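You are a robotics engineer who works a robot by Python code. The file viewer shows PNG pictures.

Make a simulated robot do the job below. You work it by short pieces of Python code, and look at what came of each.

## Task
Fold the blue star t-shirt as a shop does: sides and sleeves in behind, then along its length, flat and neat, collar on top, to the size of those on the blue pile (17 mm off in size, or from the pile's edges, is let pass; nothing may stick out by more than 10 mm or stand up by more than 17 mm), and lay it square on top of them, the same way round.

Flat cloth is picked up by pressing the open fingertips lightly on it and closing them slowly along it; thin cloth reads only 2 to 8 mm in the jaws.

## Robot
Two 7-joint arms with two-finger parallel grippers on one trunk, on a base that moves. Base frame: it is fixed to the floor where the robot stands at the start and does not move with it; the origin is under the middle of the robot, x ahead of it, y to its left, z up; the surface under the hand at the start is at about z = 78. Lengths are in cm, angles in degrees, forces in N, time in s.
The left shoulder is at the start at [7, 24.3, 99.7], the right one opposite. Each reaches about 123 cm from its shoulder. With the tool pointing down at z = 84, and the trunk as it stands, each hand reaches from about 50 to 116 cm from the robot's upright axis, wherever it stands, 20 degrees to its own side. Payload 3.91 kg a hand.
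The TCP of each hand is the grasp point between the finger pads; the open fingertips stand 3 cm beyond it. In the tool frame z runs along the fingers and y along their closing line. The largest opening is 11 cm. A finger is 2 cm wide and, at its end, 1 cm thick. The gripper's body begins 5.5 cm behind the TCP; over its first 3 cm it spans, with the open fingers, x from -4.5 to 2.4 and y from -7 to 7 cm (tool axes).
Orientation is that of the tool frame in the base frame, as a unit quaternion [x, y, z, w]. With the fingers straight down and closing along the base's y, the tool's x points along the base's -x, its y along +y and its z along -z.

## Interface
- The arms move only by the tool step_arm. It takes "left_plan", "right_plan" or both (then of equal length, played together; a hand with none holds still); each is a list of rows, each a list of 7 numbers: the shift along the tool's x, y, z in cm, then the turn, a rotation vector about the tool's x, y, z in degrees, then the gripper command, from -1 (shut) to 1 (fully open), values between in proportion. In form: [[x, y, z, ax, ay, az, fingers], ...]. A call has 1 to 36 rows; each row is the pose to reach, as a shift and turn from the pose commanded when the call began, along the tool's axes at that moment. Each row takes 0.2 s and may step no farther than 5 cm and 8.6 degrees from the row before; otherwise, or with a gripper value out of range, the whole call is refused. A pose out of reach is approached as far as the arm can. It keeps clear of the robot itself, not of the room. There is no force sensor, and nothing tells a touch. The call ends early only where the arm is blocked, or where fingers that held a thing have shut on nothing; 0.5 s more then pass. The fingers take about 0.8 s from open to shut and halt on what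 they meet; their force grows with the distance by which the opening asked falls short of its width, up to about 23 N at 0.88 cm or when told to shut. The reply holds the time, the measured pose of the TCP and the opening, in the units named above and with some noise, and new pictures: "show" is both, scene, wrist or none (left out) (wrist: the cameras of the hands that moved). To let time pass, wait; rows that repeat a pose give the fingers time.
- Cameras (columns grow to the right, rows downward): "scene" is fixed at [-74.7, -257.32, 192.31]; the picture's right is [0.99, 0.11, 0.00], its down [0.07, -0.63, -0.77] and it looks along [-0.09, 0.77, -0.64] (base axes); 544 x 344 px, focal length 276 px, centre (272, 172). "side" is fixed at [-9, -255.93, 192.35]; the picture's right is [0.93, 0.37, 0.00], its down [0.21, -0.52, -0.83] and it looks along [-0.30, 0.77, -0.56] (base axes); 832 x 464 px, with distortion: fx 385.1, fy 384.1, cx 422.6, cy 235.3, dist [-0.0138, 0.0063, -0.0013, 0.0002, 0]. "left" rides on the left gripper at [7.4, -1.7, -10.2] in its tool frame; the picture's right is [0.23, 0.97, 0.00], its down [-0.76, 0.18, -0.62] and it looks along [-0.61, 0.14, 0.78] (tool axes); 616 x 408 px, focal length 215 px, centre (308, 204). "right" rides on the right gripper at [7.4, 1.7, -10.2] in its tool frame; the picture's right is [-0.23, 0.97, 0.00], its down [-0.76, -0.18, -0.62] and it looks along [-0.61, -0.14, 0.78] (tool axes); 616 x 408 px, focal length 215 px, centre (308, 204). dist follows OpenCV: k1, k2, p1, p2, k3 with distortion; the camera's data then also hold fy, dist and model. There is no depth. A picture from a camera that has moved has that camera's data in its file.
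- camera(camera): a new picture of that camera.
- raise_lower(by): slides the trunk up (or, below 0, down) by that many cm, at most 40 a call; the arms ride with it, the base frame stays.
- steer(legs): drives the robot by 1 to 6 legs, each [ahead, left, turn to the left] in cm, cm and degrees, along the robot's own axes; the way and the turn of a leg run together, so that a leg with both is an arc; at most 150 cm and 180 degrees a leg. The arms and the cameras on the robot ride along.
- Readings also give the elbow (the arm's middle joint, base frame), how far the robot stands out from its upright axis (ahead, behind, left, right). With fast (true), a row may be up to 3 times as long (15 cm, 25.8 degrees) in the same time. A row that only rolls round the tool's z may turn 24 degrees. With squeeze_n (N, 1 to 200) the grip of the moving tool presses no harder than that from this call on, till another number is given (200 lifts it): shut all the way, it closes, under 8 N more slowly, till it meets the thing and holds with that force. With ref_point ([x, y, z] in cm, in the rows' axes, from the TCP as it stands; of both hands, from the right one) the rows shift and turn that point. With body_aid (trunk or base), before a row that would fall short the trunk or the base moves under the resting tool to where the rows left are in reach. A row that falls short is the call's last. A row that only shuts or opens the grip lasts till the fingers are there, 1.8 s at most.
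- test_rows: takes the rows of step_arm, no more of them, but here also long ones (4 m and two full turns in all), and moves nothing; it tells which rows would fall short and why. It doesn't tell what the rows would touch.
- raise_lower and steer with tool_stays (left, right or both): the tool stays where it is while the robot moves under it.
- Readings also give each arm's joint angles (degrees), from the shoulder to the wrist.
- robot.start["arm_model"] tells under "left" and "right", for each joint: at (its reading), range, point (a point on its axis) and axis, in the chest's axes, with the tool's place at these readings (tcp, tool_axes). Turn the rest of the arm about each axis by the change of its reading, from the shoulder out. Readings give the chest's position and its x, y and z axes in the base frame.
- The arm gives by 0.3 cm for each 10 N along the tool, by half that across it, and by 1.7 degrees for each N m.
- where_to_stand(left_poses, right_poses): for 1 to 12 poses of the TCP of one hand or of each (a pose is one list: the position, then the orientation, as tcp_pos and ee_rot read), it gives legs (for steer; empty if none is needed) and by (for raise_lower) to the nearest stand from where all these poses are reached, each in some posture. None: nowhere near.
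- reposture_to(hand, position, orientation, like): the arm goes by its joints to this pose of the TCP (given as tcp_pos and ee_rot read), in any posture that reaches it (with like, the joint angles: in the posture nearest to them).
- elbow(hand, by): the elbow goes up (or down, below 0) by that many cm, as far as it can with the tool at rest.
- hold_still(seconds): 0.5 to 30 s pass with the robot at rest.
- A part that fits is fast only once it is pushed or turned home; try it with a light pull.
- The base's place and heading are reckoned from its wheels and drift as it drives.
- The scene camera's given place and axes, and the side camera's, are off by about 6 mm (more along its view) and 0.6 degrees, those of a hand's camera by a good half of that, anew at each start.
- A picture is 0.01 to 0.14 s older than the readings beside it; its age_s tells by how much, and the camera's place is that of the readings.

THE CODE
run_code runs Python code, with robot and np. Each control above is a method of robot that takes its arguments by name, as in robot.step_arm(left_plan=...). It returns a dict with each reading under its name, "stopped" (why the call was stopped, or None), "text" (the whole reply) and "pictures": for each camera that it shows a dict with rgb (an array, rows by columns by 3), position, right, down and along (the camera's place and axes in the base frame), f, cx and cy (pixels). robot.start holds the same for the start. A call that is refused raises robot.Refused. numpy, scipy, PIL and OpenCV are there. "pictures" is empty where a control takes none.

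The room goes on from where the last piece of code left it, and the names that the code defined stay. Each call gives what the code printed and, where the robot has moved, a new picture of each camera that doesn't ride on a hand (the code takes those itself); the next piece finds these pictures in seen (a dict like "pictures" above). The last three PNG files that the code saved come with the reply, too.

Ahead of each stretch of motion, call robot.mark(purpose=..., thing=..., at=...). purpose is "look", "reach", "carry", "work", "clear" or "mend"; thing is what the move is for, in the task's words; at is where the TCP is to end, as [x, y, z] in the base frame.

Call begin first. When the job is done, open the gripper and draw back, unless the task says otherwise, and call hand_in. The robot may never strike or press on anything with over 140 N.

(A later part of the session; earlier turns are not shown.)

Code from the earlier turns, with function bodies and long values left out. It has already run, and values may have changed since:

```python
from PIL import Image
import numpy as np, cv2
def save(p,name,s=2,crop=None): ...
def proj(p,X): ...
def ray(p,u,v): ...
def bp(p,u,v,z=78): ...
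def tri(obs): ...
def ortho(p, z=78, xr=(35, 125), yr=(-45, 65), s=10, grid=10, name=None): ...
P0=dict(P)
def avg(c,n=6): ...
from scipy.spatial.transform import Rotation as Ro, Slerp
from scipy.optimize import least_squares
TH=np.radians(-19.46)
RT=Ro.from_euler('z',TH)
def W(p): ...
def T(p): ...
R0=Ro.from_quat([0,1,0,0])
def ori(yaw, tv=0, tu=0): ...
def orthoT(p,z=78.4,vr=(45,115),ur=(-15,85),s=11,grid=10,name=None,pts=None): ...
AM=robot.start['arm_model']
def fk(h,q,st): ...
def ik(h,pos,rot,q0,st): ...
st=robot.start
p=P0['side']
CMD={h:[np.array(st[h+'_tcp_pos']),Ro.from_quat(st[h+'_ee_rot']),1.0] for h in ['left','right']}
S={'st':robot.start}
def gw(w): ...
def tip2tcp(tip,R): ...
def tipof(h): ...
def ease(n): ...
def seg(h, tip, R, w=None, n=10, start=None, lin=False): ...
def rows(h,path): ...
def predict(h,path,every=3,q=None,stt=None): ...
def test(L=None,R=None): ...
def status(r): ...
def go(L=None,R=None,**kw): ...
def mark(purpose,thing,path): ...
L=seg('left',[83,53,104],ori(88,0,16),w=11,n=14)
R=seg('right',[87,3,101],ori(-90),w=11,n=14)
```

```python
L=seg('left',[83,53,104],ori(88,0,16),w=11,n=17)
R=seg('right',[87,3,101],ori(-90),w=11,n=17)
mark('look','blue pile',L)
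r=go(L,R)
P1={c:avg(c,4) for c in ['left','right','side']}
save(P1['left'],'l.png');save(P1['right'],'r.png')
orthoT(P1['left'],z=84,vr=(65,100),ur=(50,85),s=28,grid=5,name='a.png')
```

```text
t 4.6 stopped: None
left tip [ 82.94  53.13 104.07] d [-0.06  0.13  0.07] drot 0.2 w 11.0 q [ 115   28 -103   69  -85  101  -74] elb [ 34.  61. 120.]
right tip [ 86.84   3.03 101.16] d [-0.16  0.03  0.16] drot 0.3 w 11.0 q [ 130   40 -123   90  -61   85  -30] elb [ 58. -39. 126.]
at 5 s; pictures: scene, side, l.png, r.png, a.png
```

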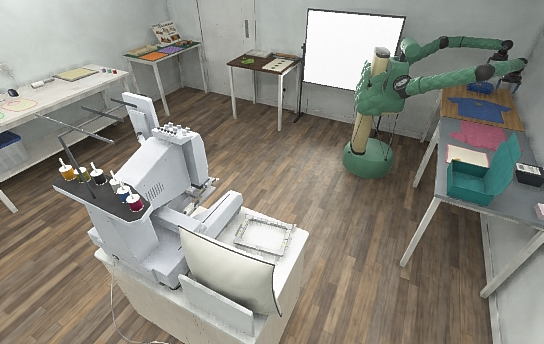

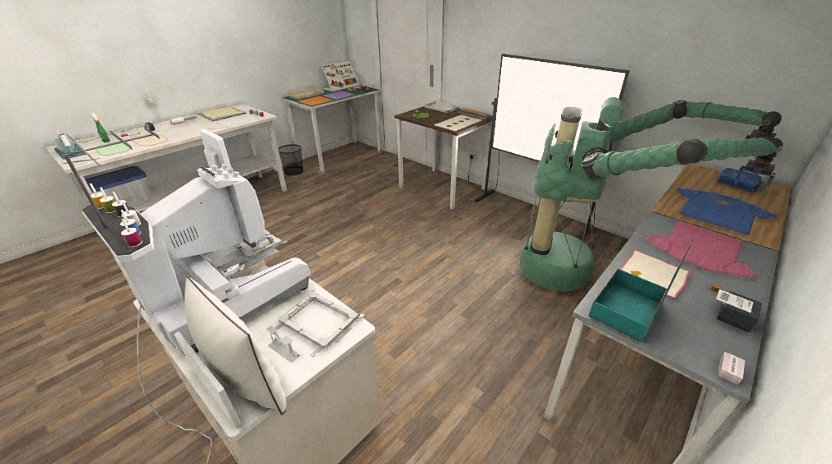

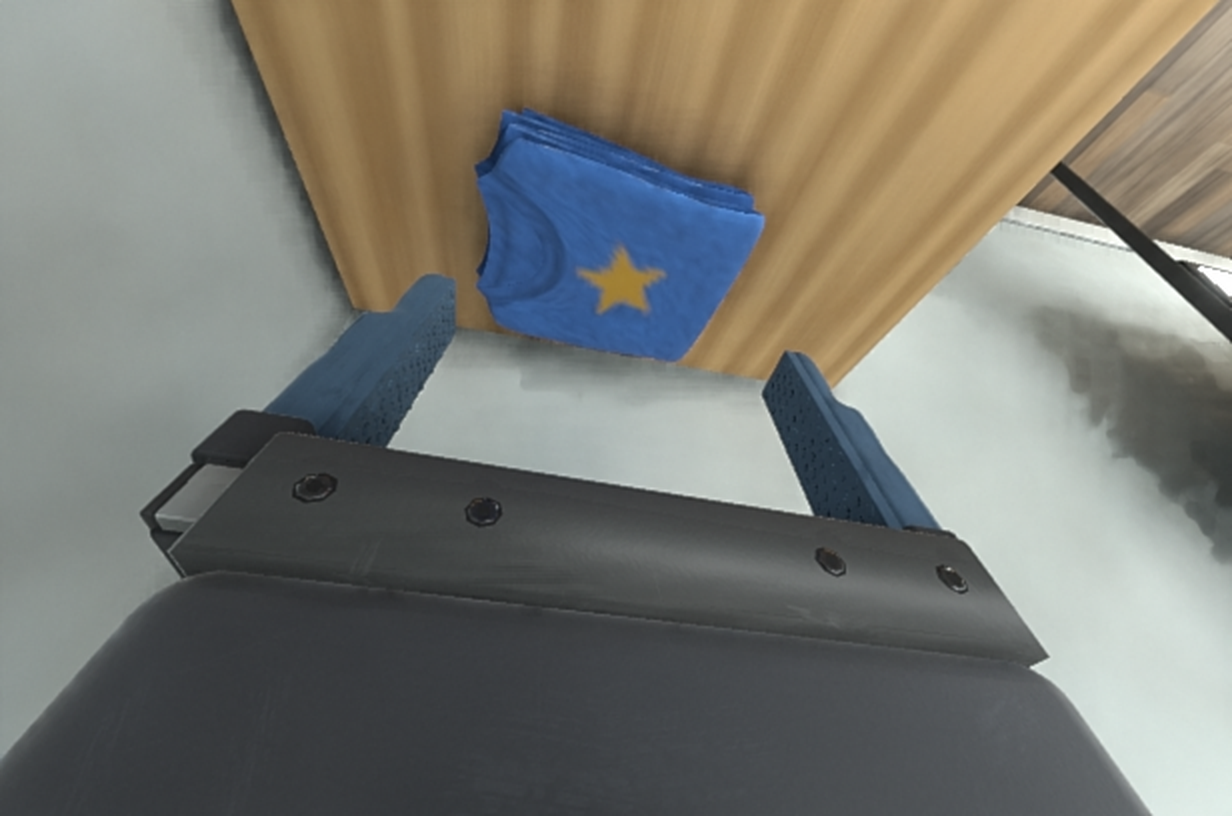

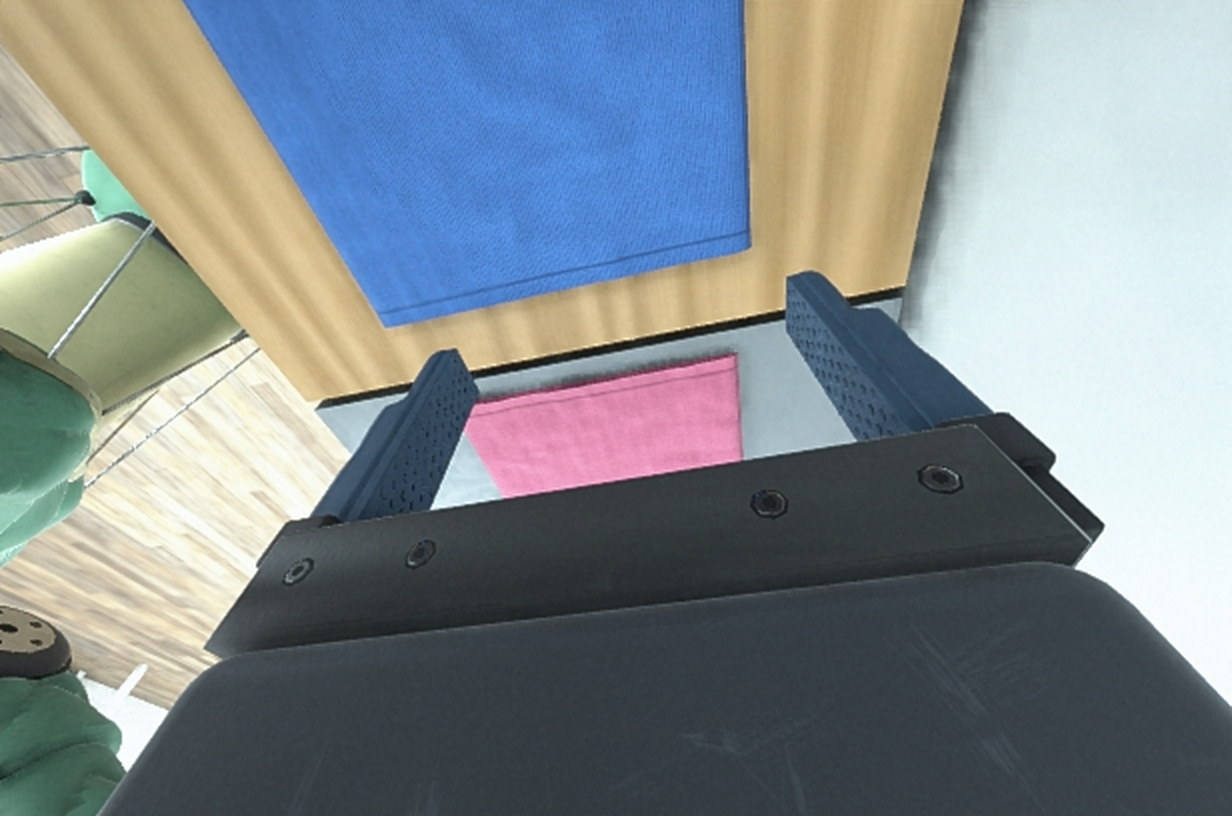

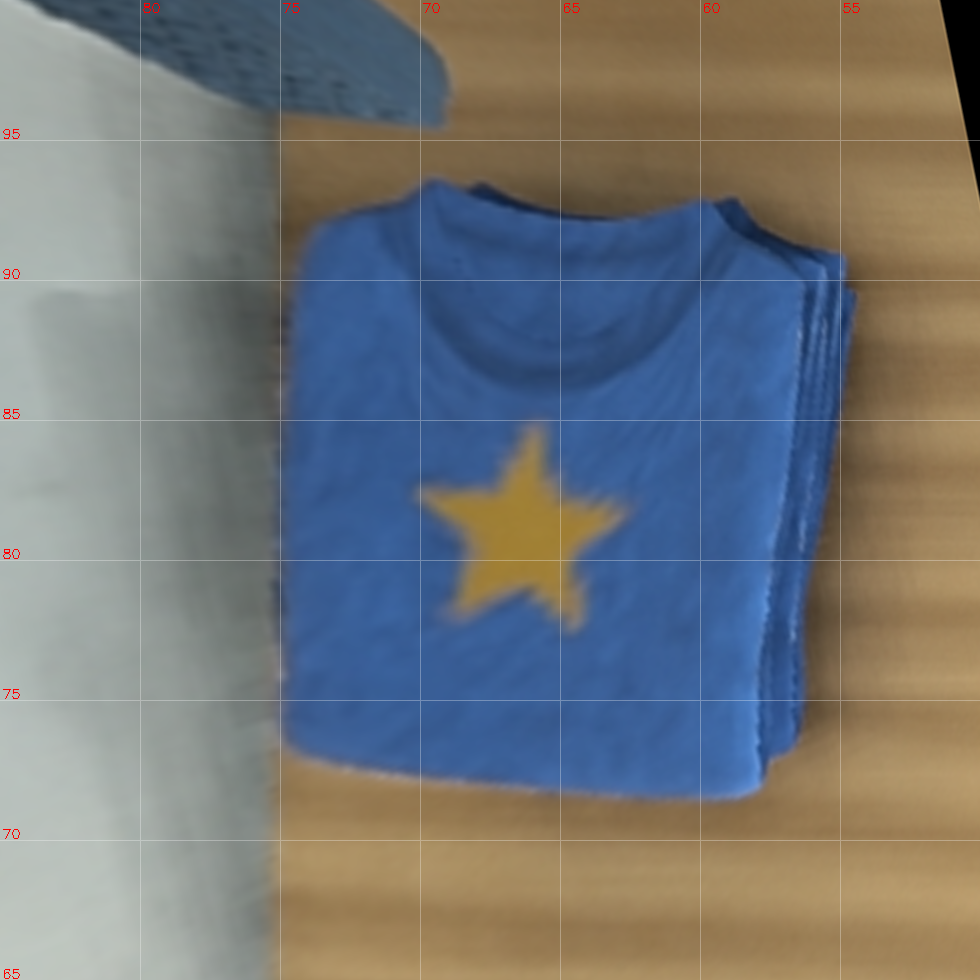

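```python
def corner(p,u,v,w=4):
    g=(p['rgb'][...,2].astype(np.float32)-p['rgb'][...,0].astype(np.float32))
    c=np.array([[[u-.5,v-.5]]],np.float32)
    cv2.cornerSubPix(g,c,(w,w),(-1,-1),(3,50,1e-3));return c[0,0]+.5
def tr(name,obs,sub=True):
    o=[(p,*(corner(p,u,v) if sub else (u,v))) for p,u,v in obs];X,e=tri(o);print(name,T(X).round(2),e)
tr('hem far',[(P0['right'],653/2,381/2),(P1['right'],750/2,247/2)])
tr('hem near',[(P0['right'],728/2,5/2),(P1['right'],385/2,327/2)])
tr('hem far+L',[(P0['right'],653/2,381/2),(P1['right'],750/2,247/2),(P0['left'],81/2,349/2)])
tr('hem far L,R1',[(P1['right'],750/2,247/2),(P0['left'],81/2,349/2)])
tr('table corner near +u',[(P0['left'],1009/2,408/2),(P1['left'],833/2,388/2)],False)
tr('table corner far -u',[(P0['right'],590/2,454/2),(P1['right'],906/2,286/2)],False)
tr('pile top corner',[(P0['left'],210+925/6,60+1068/6),(P1['left'],762/2,216/2)],False)
tr('pile top far corner',[(P0['right'],460+843/6,40+1055/6),(P1['left'],519/2,139/2)],False)
tr('pile bottom far corner',[(P0['right'],460+701/6,40+925/6),(P1['left'],526/2,109/2)],False)
def starc(p,box):
    x0,y0,x1,y1=box;a=p['rgb'][y0:y1,x0:x1].astype(float);g=a[...,0]-a[...,2];g=np.clip((g-np.percentile(g,30)-8),0,None)
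    Y,X=np.mgrid[y0:y1,x0:x1];return (g*(X+.5)).sum()/g.sum(),(g*(Y+.5)).sum()/g.sum()
save(P1['left'],'l.png',7,(225,40,400,195));save(P1['side'],'s.png',12,(705,155,785,215))
print(T(P1['left']['position']))
```

```text
hem far [96.49 -3.45 78.09] [array([-0.5,  0.6]), array([-0.9, -0.6])]
hem near [62.99 -3.45 78.16] [array([-1.1,  1. ]), array([-1. , -0.3])]
hem far+L [96.24 -3.65 78.24] [array([-1.1,  0. ]), array([-2.2,  1.2]), array([2.4, 2.1])]
hem far L,R1 [96.59 -4.08 77.7 ] [array([-0.7,  2.2]), array([2.4, 1. ])]
table corner near +u [50.02 80.92 78.46] [array([-1.4, -0.8]), array([0. , 1.1])]
table corner far -u [109.82 -10.    77.79] [array([-0.3,  0.5]), array([-0.9, -0.5])]
pile top corner [71.64 58.37 83.1 ] [array([-0.2, -0.1]), array([-0. ,  0.4])]
pile top far corner [90.19 55.11 86.14] [array([ 4. , -2.4]), array([-5.8, -3.4])]
pile bottom far corner [90.27 56.52 78.84] [array([-0.2,  0.1]), array([0.3, 0.1])]
[ 84.30025692  42.27978221 114.66      ]
at 5 s; pictures: l.png, s.png
```

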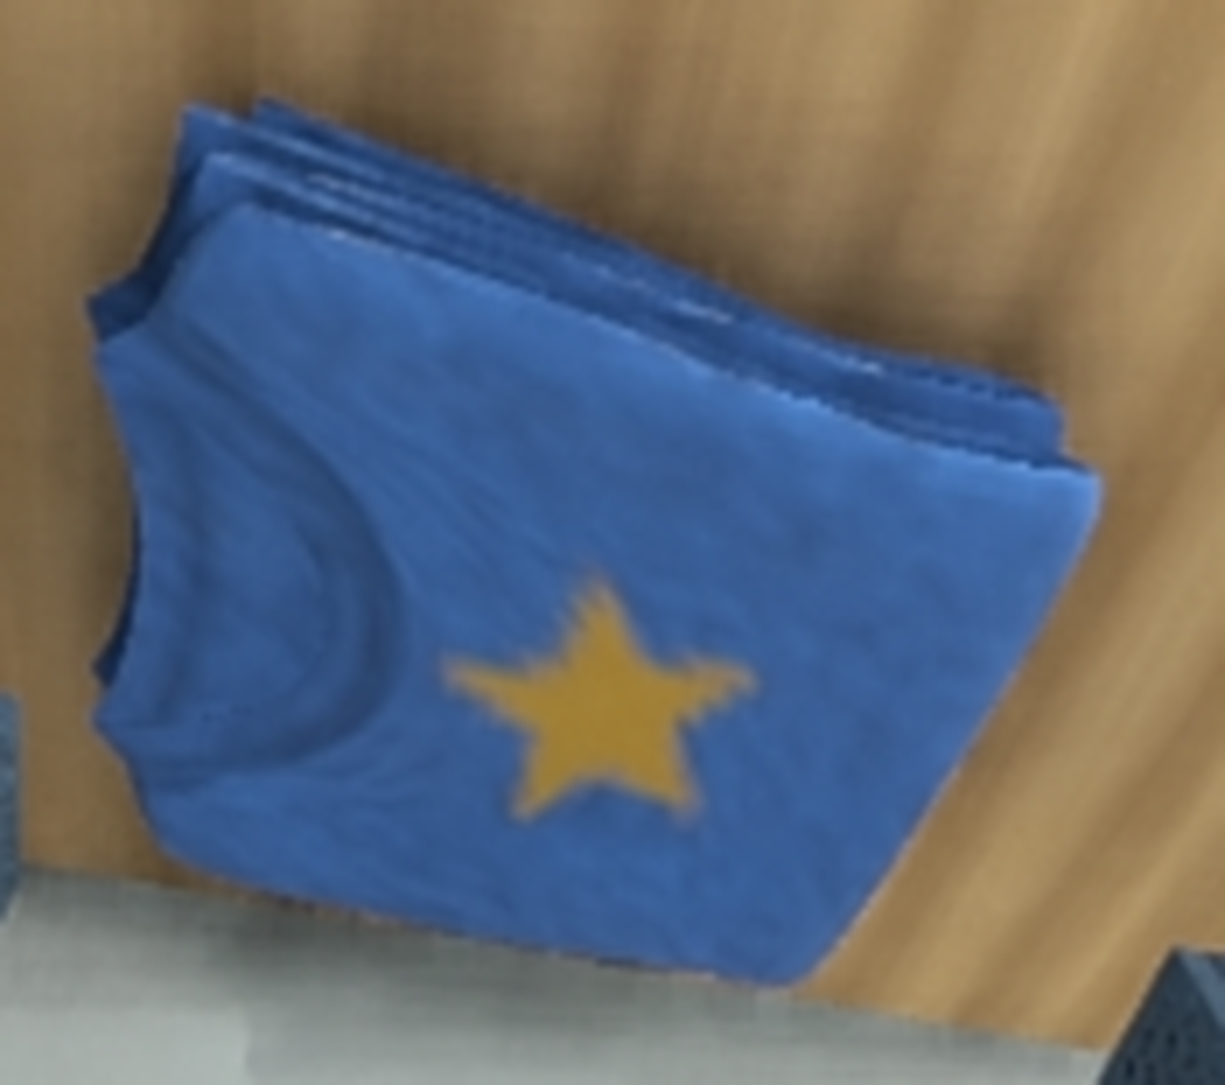

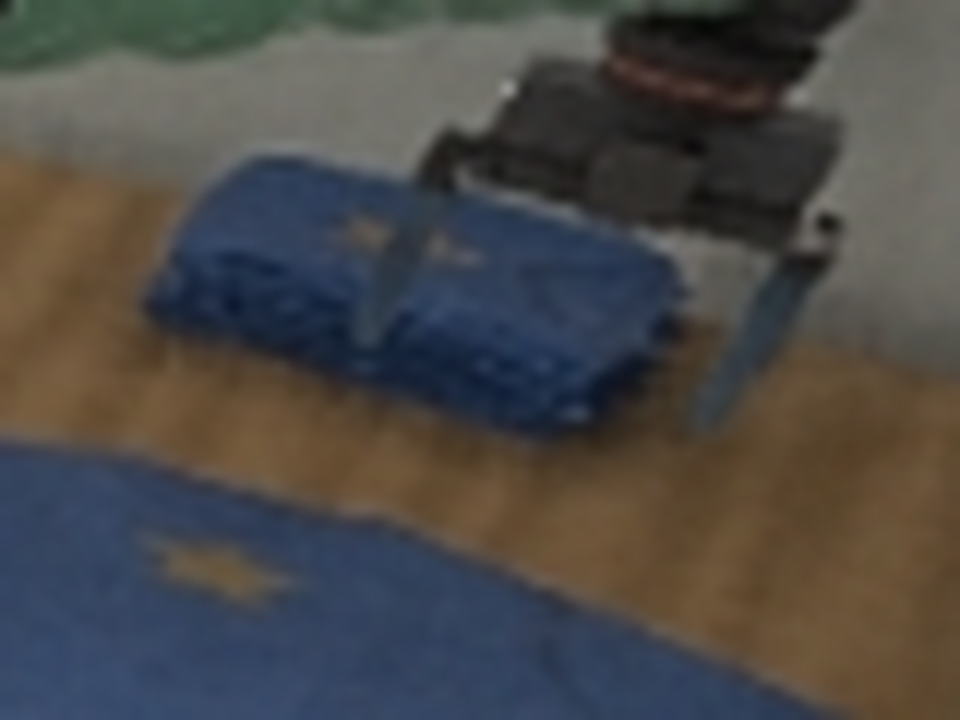

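```python
L=seg('left',[89.0,36.6,80.5],ori(90),w=5.5,n=11)
R=seg('right',[89.0,-2.1,80.5],ori(-90),w=5.5,n=11)
test(L,R)
mark('reach','blue star t-shirt',L)
r=go(L,R)
P2={c:avg(c,4) for c in ['left','right']}
save(P2['left'],'l.png');save(P2['right'],'r.png')
a=orthoT(P2['left'],z=78.3,vr=(74,104),ur=(26,46),s=28,grid=2);b=orthoT(P2['right'],z=78.3,vr=(74,104),ur=(-12,8),s=28,grid=2)
Image.fromarray(np.hstack([a,b])).save('a.png')
```

```text
every row is in reach
t 8.0 stopped: None
left tip [88.89 36.65 80.69] d [-0.11  0.05  0.19] drot 0.2 w 5.5 q [  98   20 -100   69  -81   86  -62] elb [ 42.  57. 106.]
right tip [88.95 -2.1  80.65] d [-0.05  0.    0.15] drot 0.2 w 5.5 q [ 117   46 -125   96  -73   74  -29] elb [ 61. -43. 116.]
at 8 s; pictures: scene, side, l.png, r.png, a.png
```

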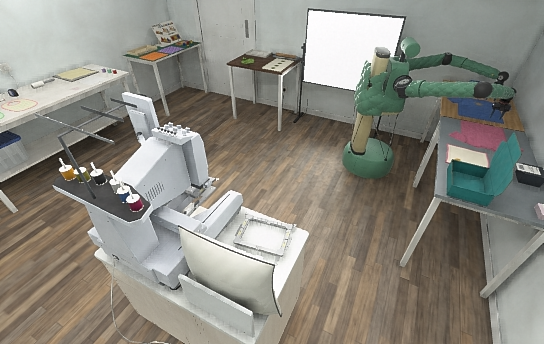

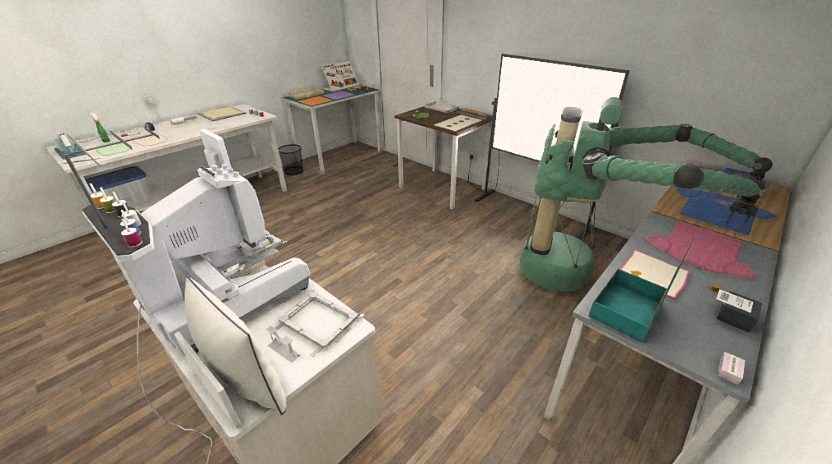

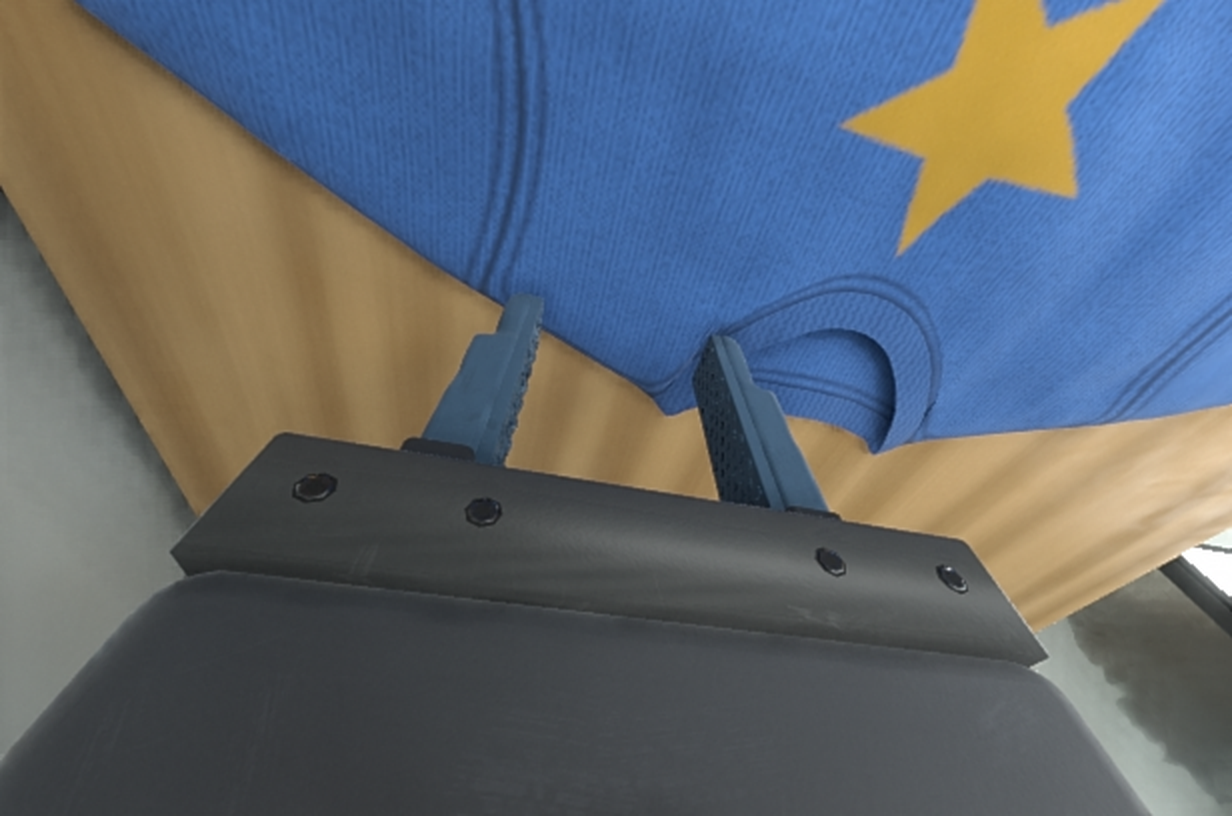

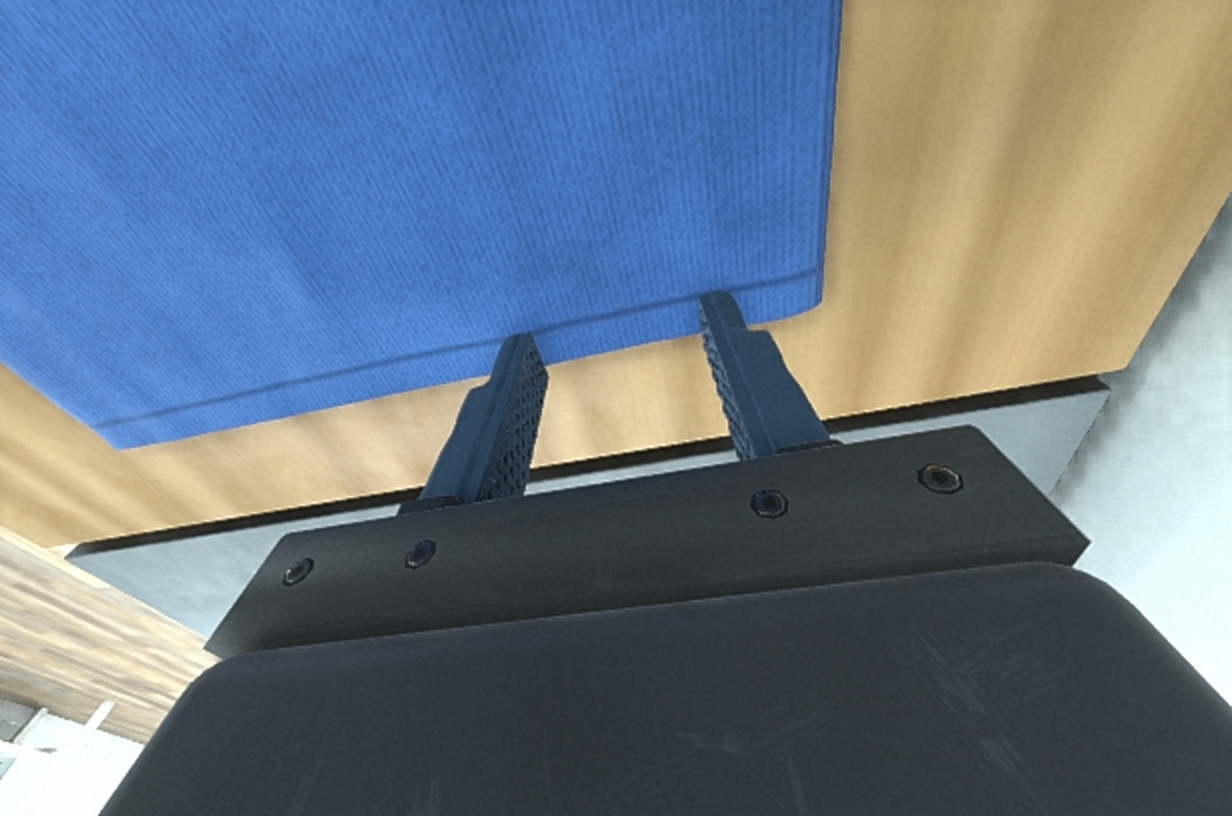

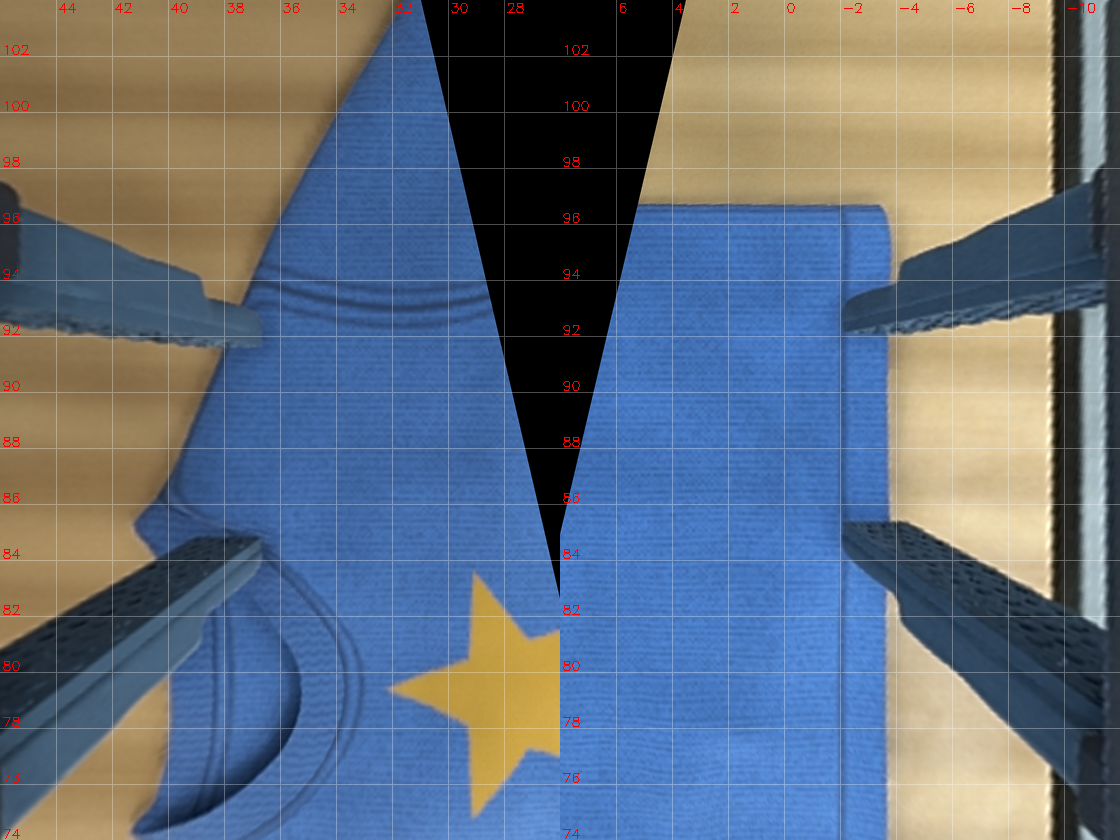

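```python
L=seg('left',[89.15,36.4,78.0],None,n=4)
R=seg('right',[89.15,-2.15,78.0],None,n=4)
r=go(L,R)
P3={c:avg(c,3) for c in ['left','right']}
def duo(P,name,crop=(200,90,420,260),s=3):
    ims=[np.array(Image.fromarray(P[c]['rgb']).crop(crop).resize(((crop[2]-crop[0])*s,(crop[3]-crop[1])*s),Image.LANCZOS)) for c in ['left','right']]
    Image.fromarray(np.hstack(ims)).save(name)
duo(P3,'a.png')
for h in ['left','right']: print(T(P3[h]['position']))
```

```text
t 9.2 stopped: None
left tip [89.07 36.46 78.27] d [-0.08  0.06  0.27] drot 0.2 w 5.5 q [  97   20 -100   68  -81   84  -62] elb [ 42.  57. 105.]
right tip [89.04 -2.12 78.29] d [-0.11  0.03  0.29] drot 0.2 w 5.5 q [ 116   46 -125   96  -74   72  -28] elb [ 62. -43. 115.]
[90.71443885 29.01913479 91.46      ]
[90.73159401  5.25744702 91.39      ]
at 9 s; pictures: scene, side, a.png
```

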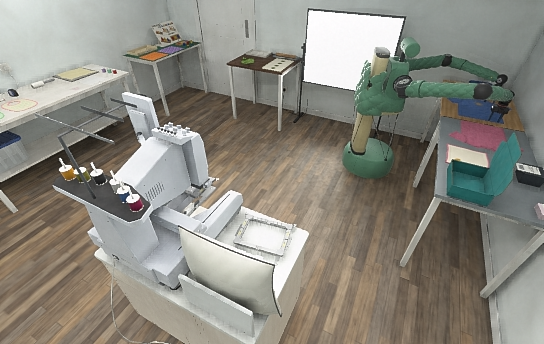

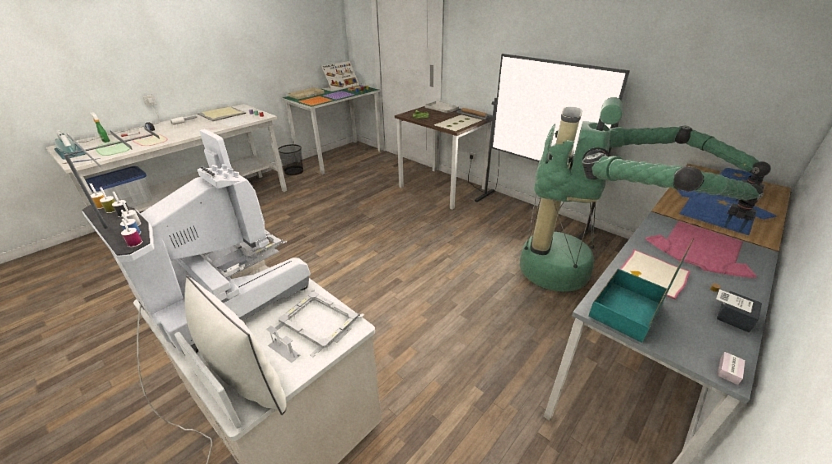

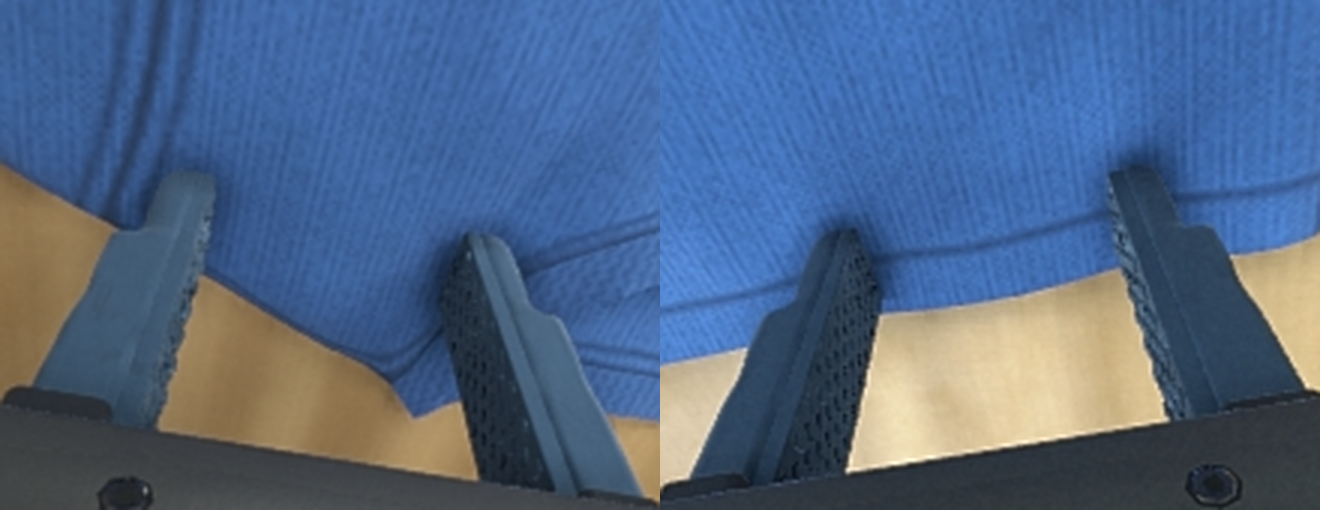

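```python
L=seg('left',[89.15,36.4,77.9],None,w=0,n=9,lin=True)
R=seg('right',[89.15,-2.15,77.9],None,w=0,n=9,lin=True)
L+=[L[-1]];R+=[R[-1]]
mark('work','blue star t-shirt',L)
r=go(L,R)
P4={c:avg(c,3) for c in ['left','right']}
save(P4['left'],'l.png');save(P4['right'],'r.png')
```

```text
t 21.6 stopped: None
left tip [89.03 36.45 78.28] d [-0.12  0.05  0.38] drot 0.3 w 0.7 q [  97   20 -100   68  -81   85  -62] elb [ 42.  57. 105.]
right tip [89.1  -2.08 78.29] d [-0.05  0.07  0.39] drot 0.2 w 0.72 q [ 116   46 -125   95  -74   72  -29] elb [ 62. -43. 115.]
at 22 s; pictures: scene, side, l.png, r.png
```

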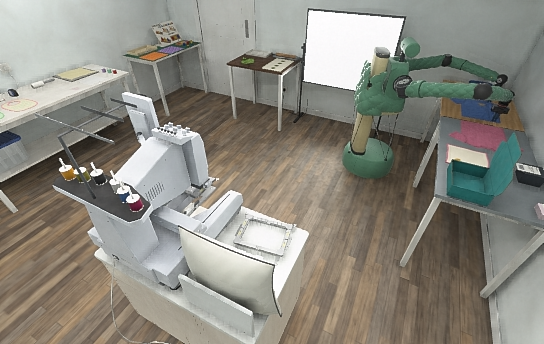

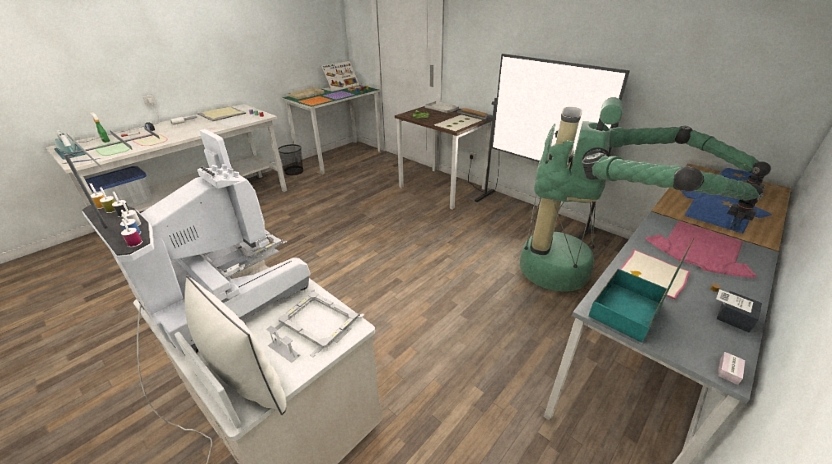

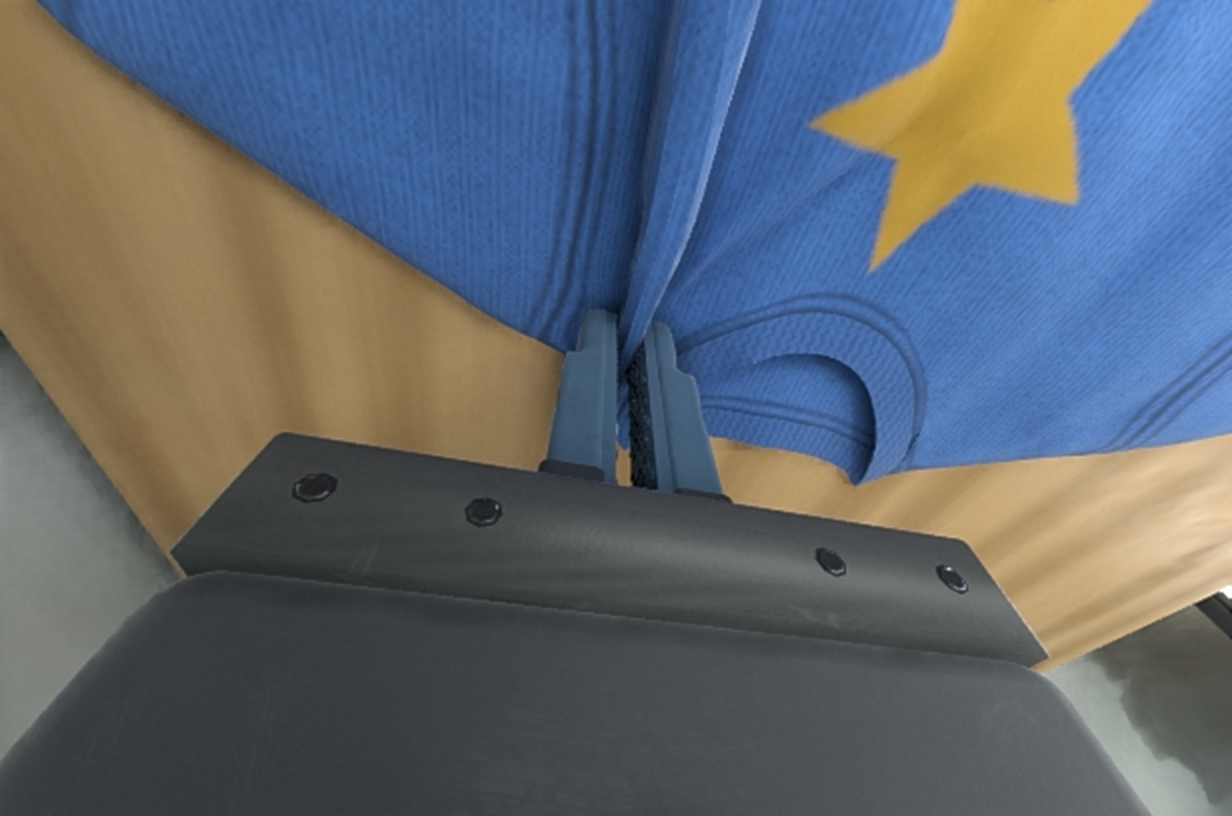

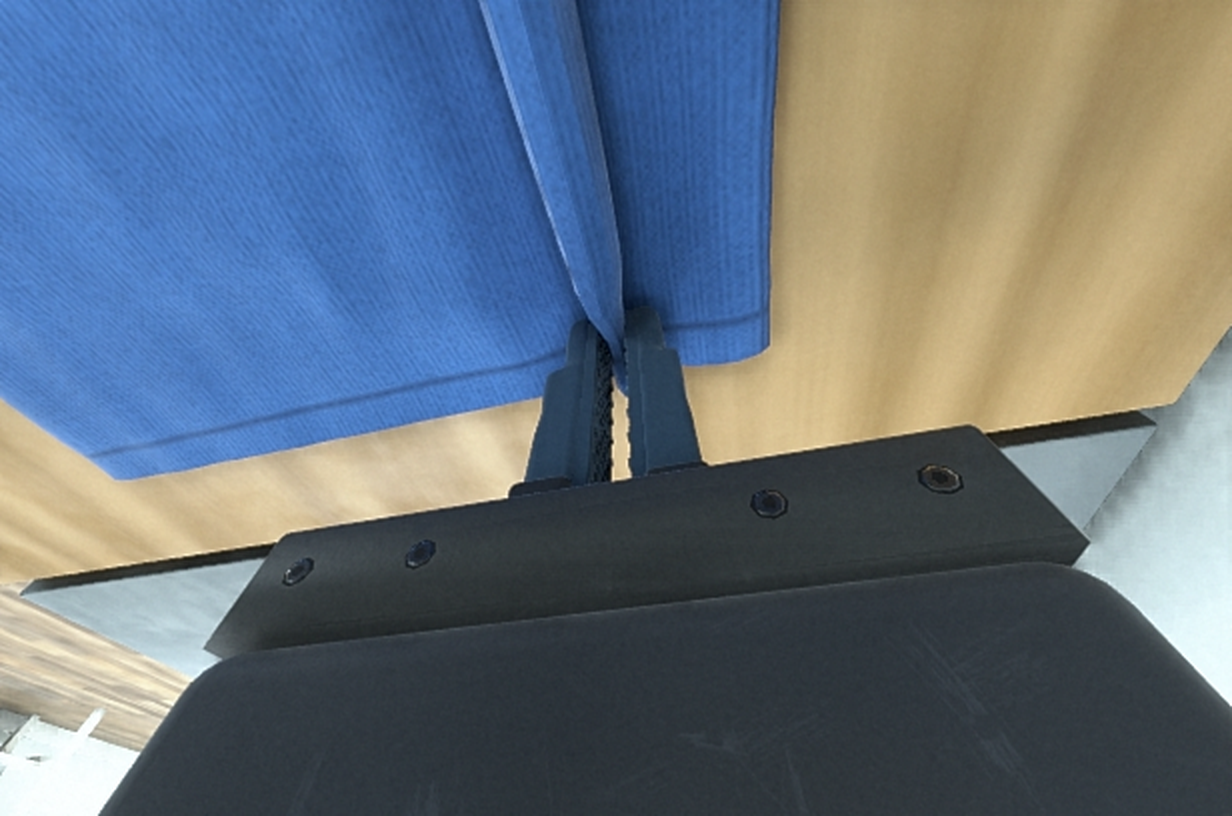

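```python
def spl(h,way,n,lin=False):
    # way: list of (tip, R, width or None); smooth path from the present pose, even in arc length
    from scipy.interpolate import PchipInterpolator as PC
    pts=[tipof(h)]+[np.array(w[0],float) for w in way];Rs=[CMD[h][1]];gs=[CMD[h][2]]
    for w in way:
        Rs.append(Rs[-1] if w[1] is None else w[1]);gs.append(gs[-1] if w[2] is None else gw(w[2]))
    return pts,Rs,gs
def path2(wl,wr,n,wts=None,lin=False):
    from scipy.interpolate import PchipInterpolator as PC
    D={h:spl(h,w,n) for h,w in (('left',wl),('right',wr)) if w}
    if wts is None:
        wts=np.max([[max(np.linalg.norm(p[i+1]-p[i]),0.58*np.degrees((R[i+1]*R[i].inv()).magnitude()),.5) for i in range(len(p)-1)] for p,R,g in D.values()],0)
    k=np.r_[0,np.cumsum(wts)];k=k/k[-1];s=np.clip(np.arange(1,n+1)/n if lin else ease(n),0,1)
    out={}
    for h,(p,R,g) in D.items():
        f=PC(k,np.array(p));sl=Slerp(k,Ro.concatenate(R))
        out[h]=[(f(t),sl(t),float(np.interp(t,k,g))) for t in s]
    return out.get('left'),out.get('right')
uL,uR=36.6,-2.35
L,R=path2([([89.3,uL,83],ori(90,3),None),([92,uL,98],ori(90,16),None),([97,uL,114],ori(90,28),None)],
          [([89.3,uR,83],ori(-90,3),None),([92,uR,98],ori(-90,16),None),([97,uR,114],ori(-90,28),None)],18)
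predict('left',L,6);predict('right',R,6);test(L,R)
mark('work','blue star t-shirt',L)
r=go(L,R)
P5={c:avg(c,3) for c in ['left','right','side','scene']}
save(P5['left'],'l.png');save(P5['right'],'r.png');save(P5['side'],'s.png',7,(670,90,820,250))
```

```text
l 5 [90.  36.6 88.8] q [102.  21. -98.  70. -82.  83. -61.] err 0.0 elb [ 41.  57. 110.]
l 11 [ 93.4  36.6 103.6] q [108.  20. -94.  66. -84.  81. -63.] err 0.0 elb [ 40.  56. 116.]
l 17 [ 97.   36.6 114. ] q [112.  16. -92.  57. -85.  79. -67.] err 0.0 elb [ 41.  52. 120.]
r 5 [90.  -2.4 88.8] q [ 122.   46. -124.   96.  -76.   75.  -27.] err 0.0 elb [ 60. -44. 119.]
r 11 [ 93.4  -2.4 103.6] q [ 130.   45. -122.   93.  -80.   78.  -29.] err 0.0 elb [ 57. -43. 124.]
r 17 [ 97.   -2.4 114. ] q [ 134.   42. -120.   86.  -82.   79.  -33.] err 0.0 elb [ 56. -42. 128.]
every row is in reach
t 26.1 stopped: None
left tip [ 96.88  36.67 114.17] d [-0.12  0.07  0.17] drot 0.2 w 0.4 q [113  17 -92  59 -85  79 -66] elb [ 40.  53. 120.]
right tip [ 96.84  -2.3  114.16] d [-0.16  0.05  0.16] drot 0.3 w 0.4 q [ 136   42 -121   87  -82   79  -32] elb [ 55. -42. 128.]
at 26 s; pictures: scene, side, l.png, r.png, s.png
```

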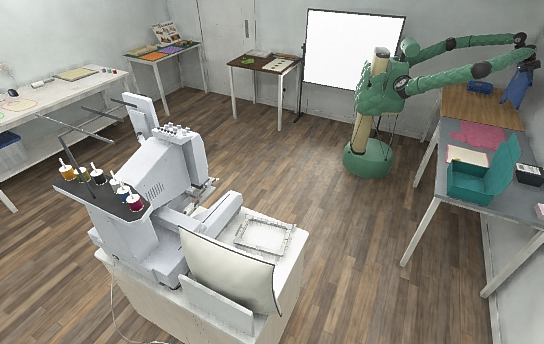

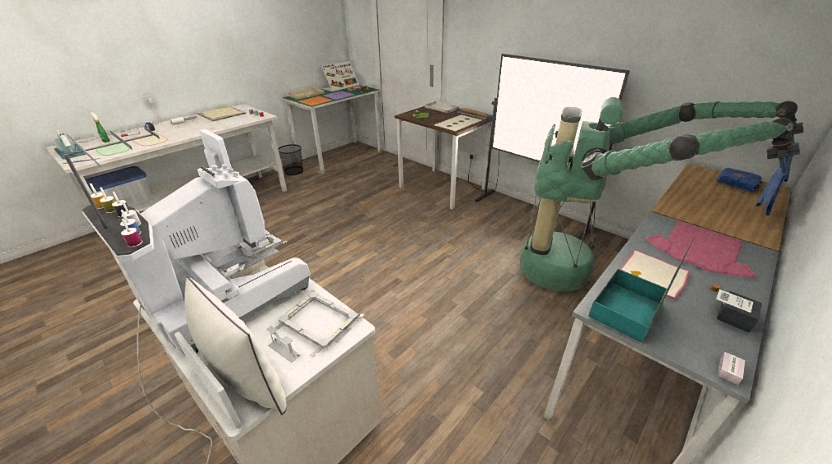

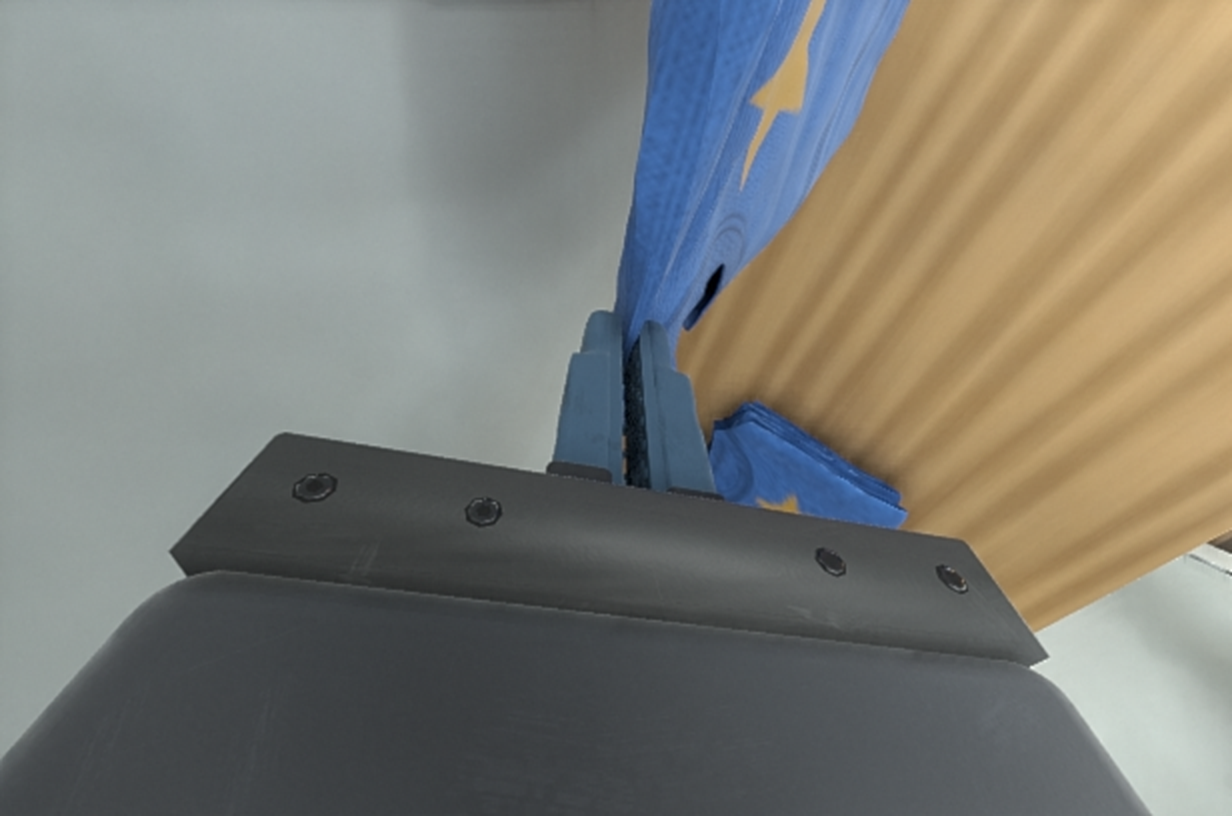

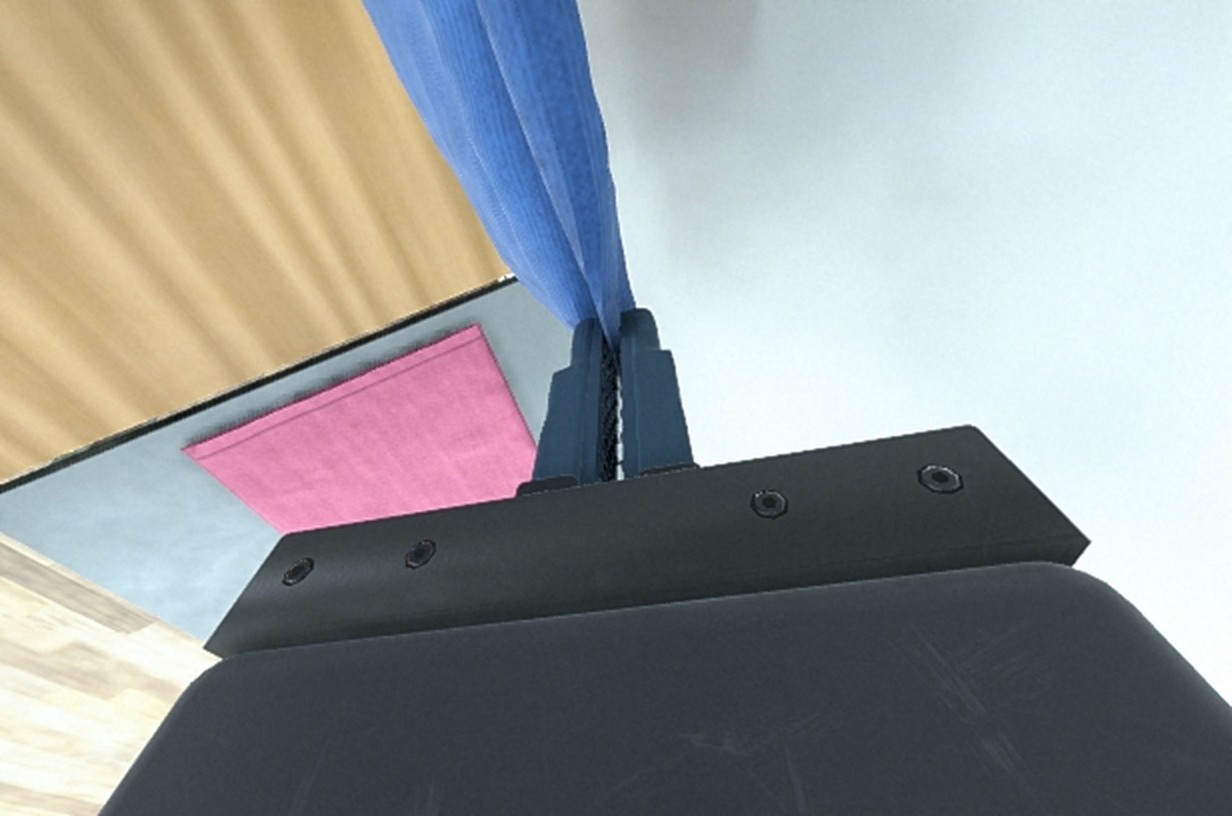

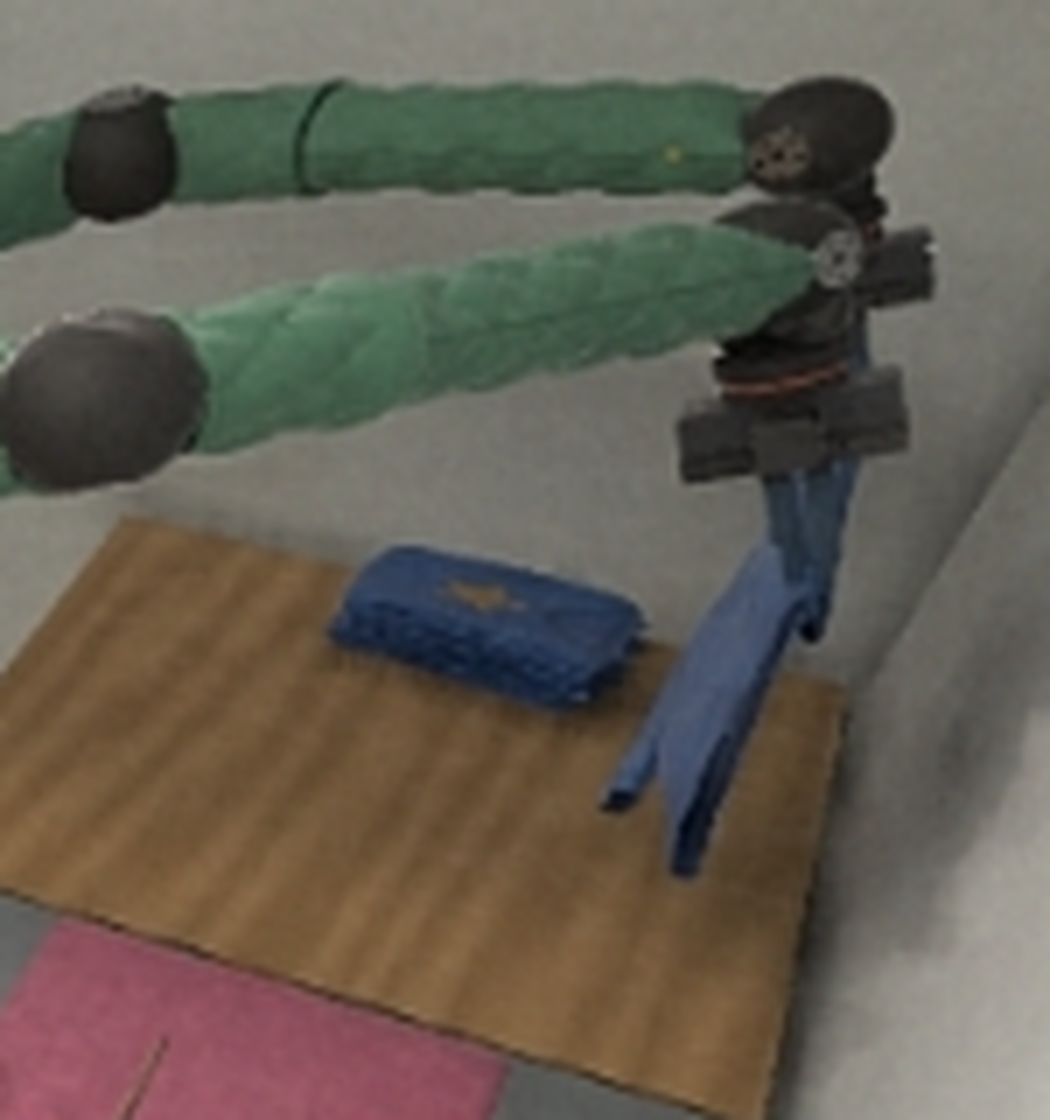

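```python
du=2.0
def lay(h,u,y):
    return [([93,u+.2,110],ori(y,30),None),([80,u+du*.7,97],ori(y,36),None),([69,u+du,85.5],ori(y,43),None),([64.5,u+du,81.3],ori(y,45),None),([61.5,u+du,79.3],ori(y,45),None)]
L,R=path2(lay('left',uL,90),lay('right',uR,-90),26)
predict('left',L,4);predict('right',R,4);test(L,R)
```

```text
l 3 [ 93.2  36.8 110.2] q [112.  23. -93.  70. -87.  75. -60.] err 0.0 elb [ 38.  58. 118.]
l 7 [ 87.6  37.3 104.6] q [111.  31. -95.  86. -92.  71. -52.] err 0.0 elb [ 34.  63. 116.]
l 11 [81.1 37.9 98.1] q [ 109.   38.  -97.  100. -100.   66.  -43.] err 0.0 elb [ 29.  68. 113.]
l 15 [74.6 38.4 91.3] q [ 106.   46.  -99.  113. -111.   62.  -34.] err 0.0 elb [ 24.  72. 110.]
l 19 [68.5 38.6 85. ] q [ 101.   51. -101.  123. -124.   60.  -26.] err 0.0 elb [ 19.  75. 106.]
l 23 [63.5 38.6 80.6] q [  98.   56. -103.  130. -133.   59.  -21.] err 0.0 elb [ 16.  76. 103.]
l 25 [61.5 38.6 79.3] q [  97.   57. -104.  132. -135.   60.  -20.] err 0.0 elb [ 15.  77. 102.]
r 3 [ 93.2  -2.2 110.2] q [ 136.   45. -122.   95.  -86.   76.  -26.] err 0.0 elb [ 55. -44. 127.]
r 7 [ 87.6  -1.7 104.6] q [ 136.   48. -124.  107.  -92.   74.  -16.] err 0.0 elb [ 54. -47. 126.]
r 11 [81.1 -1.  98.1] q [ 136.   50. -126.  119. -101.   73.   -3.] err 0.0 elb [ 54. -48. 125.]
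r 15 [74.6 -0.6 91.3] q [ 133.   50. -129.  130. -113.   74.   11.] err 0.0 elb [ 55. -48. 123.]
r 19 [68.5 -0.4 85. ] q [ 129.   48. -131.  139. -124.   78.   24.] err 0.0 elb [ 58. -46. 122.]
r 23 [63.5 -0.4 80.6] q [ 124.   44. -132.  144. -131.   83.   34.] err 0.5 elb [ 60. -42. 120.]
r 25 [61.5 -0.4 79.3] q [ 122.   42. -132.  144. -130.   84.   36.] err 1.9 elb [ 61. -40. 120.]
right hand would fall short: row 24, 25, 26 (row 24: joint 4 at its end (1 is at the shoulder); short by 0.9 cm and 0.0 degrees; the last pose is in reach with the trunk moved by 10.0 cm; with body_aid the robot looks for a place from which the rows are in reach)
at 26 s; pictures: scene, side
```

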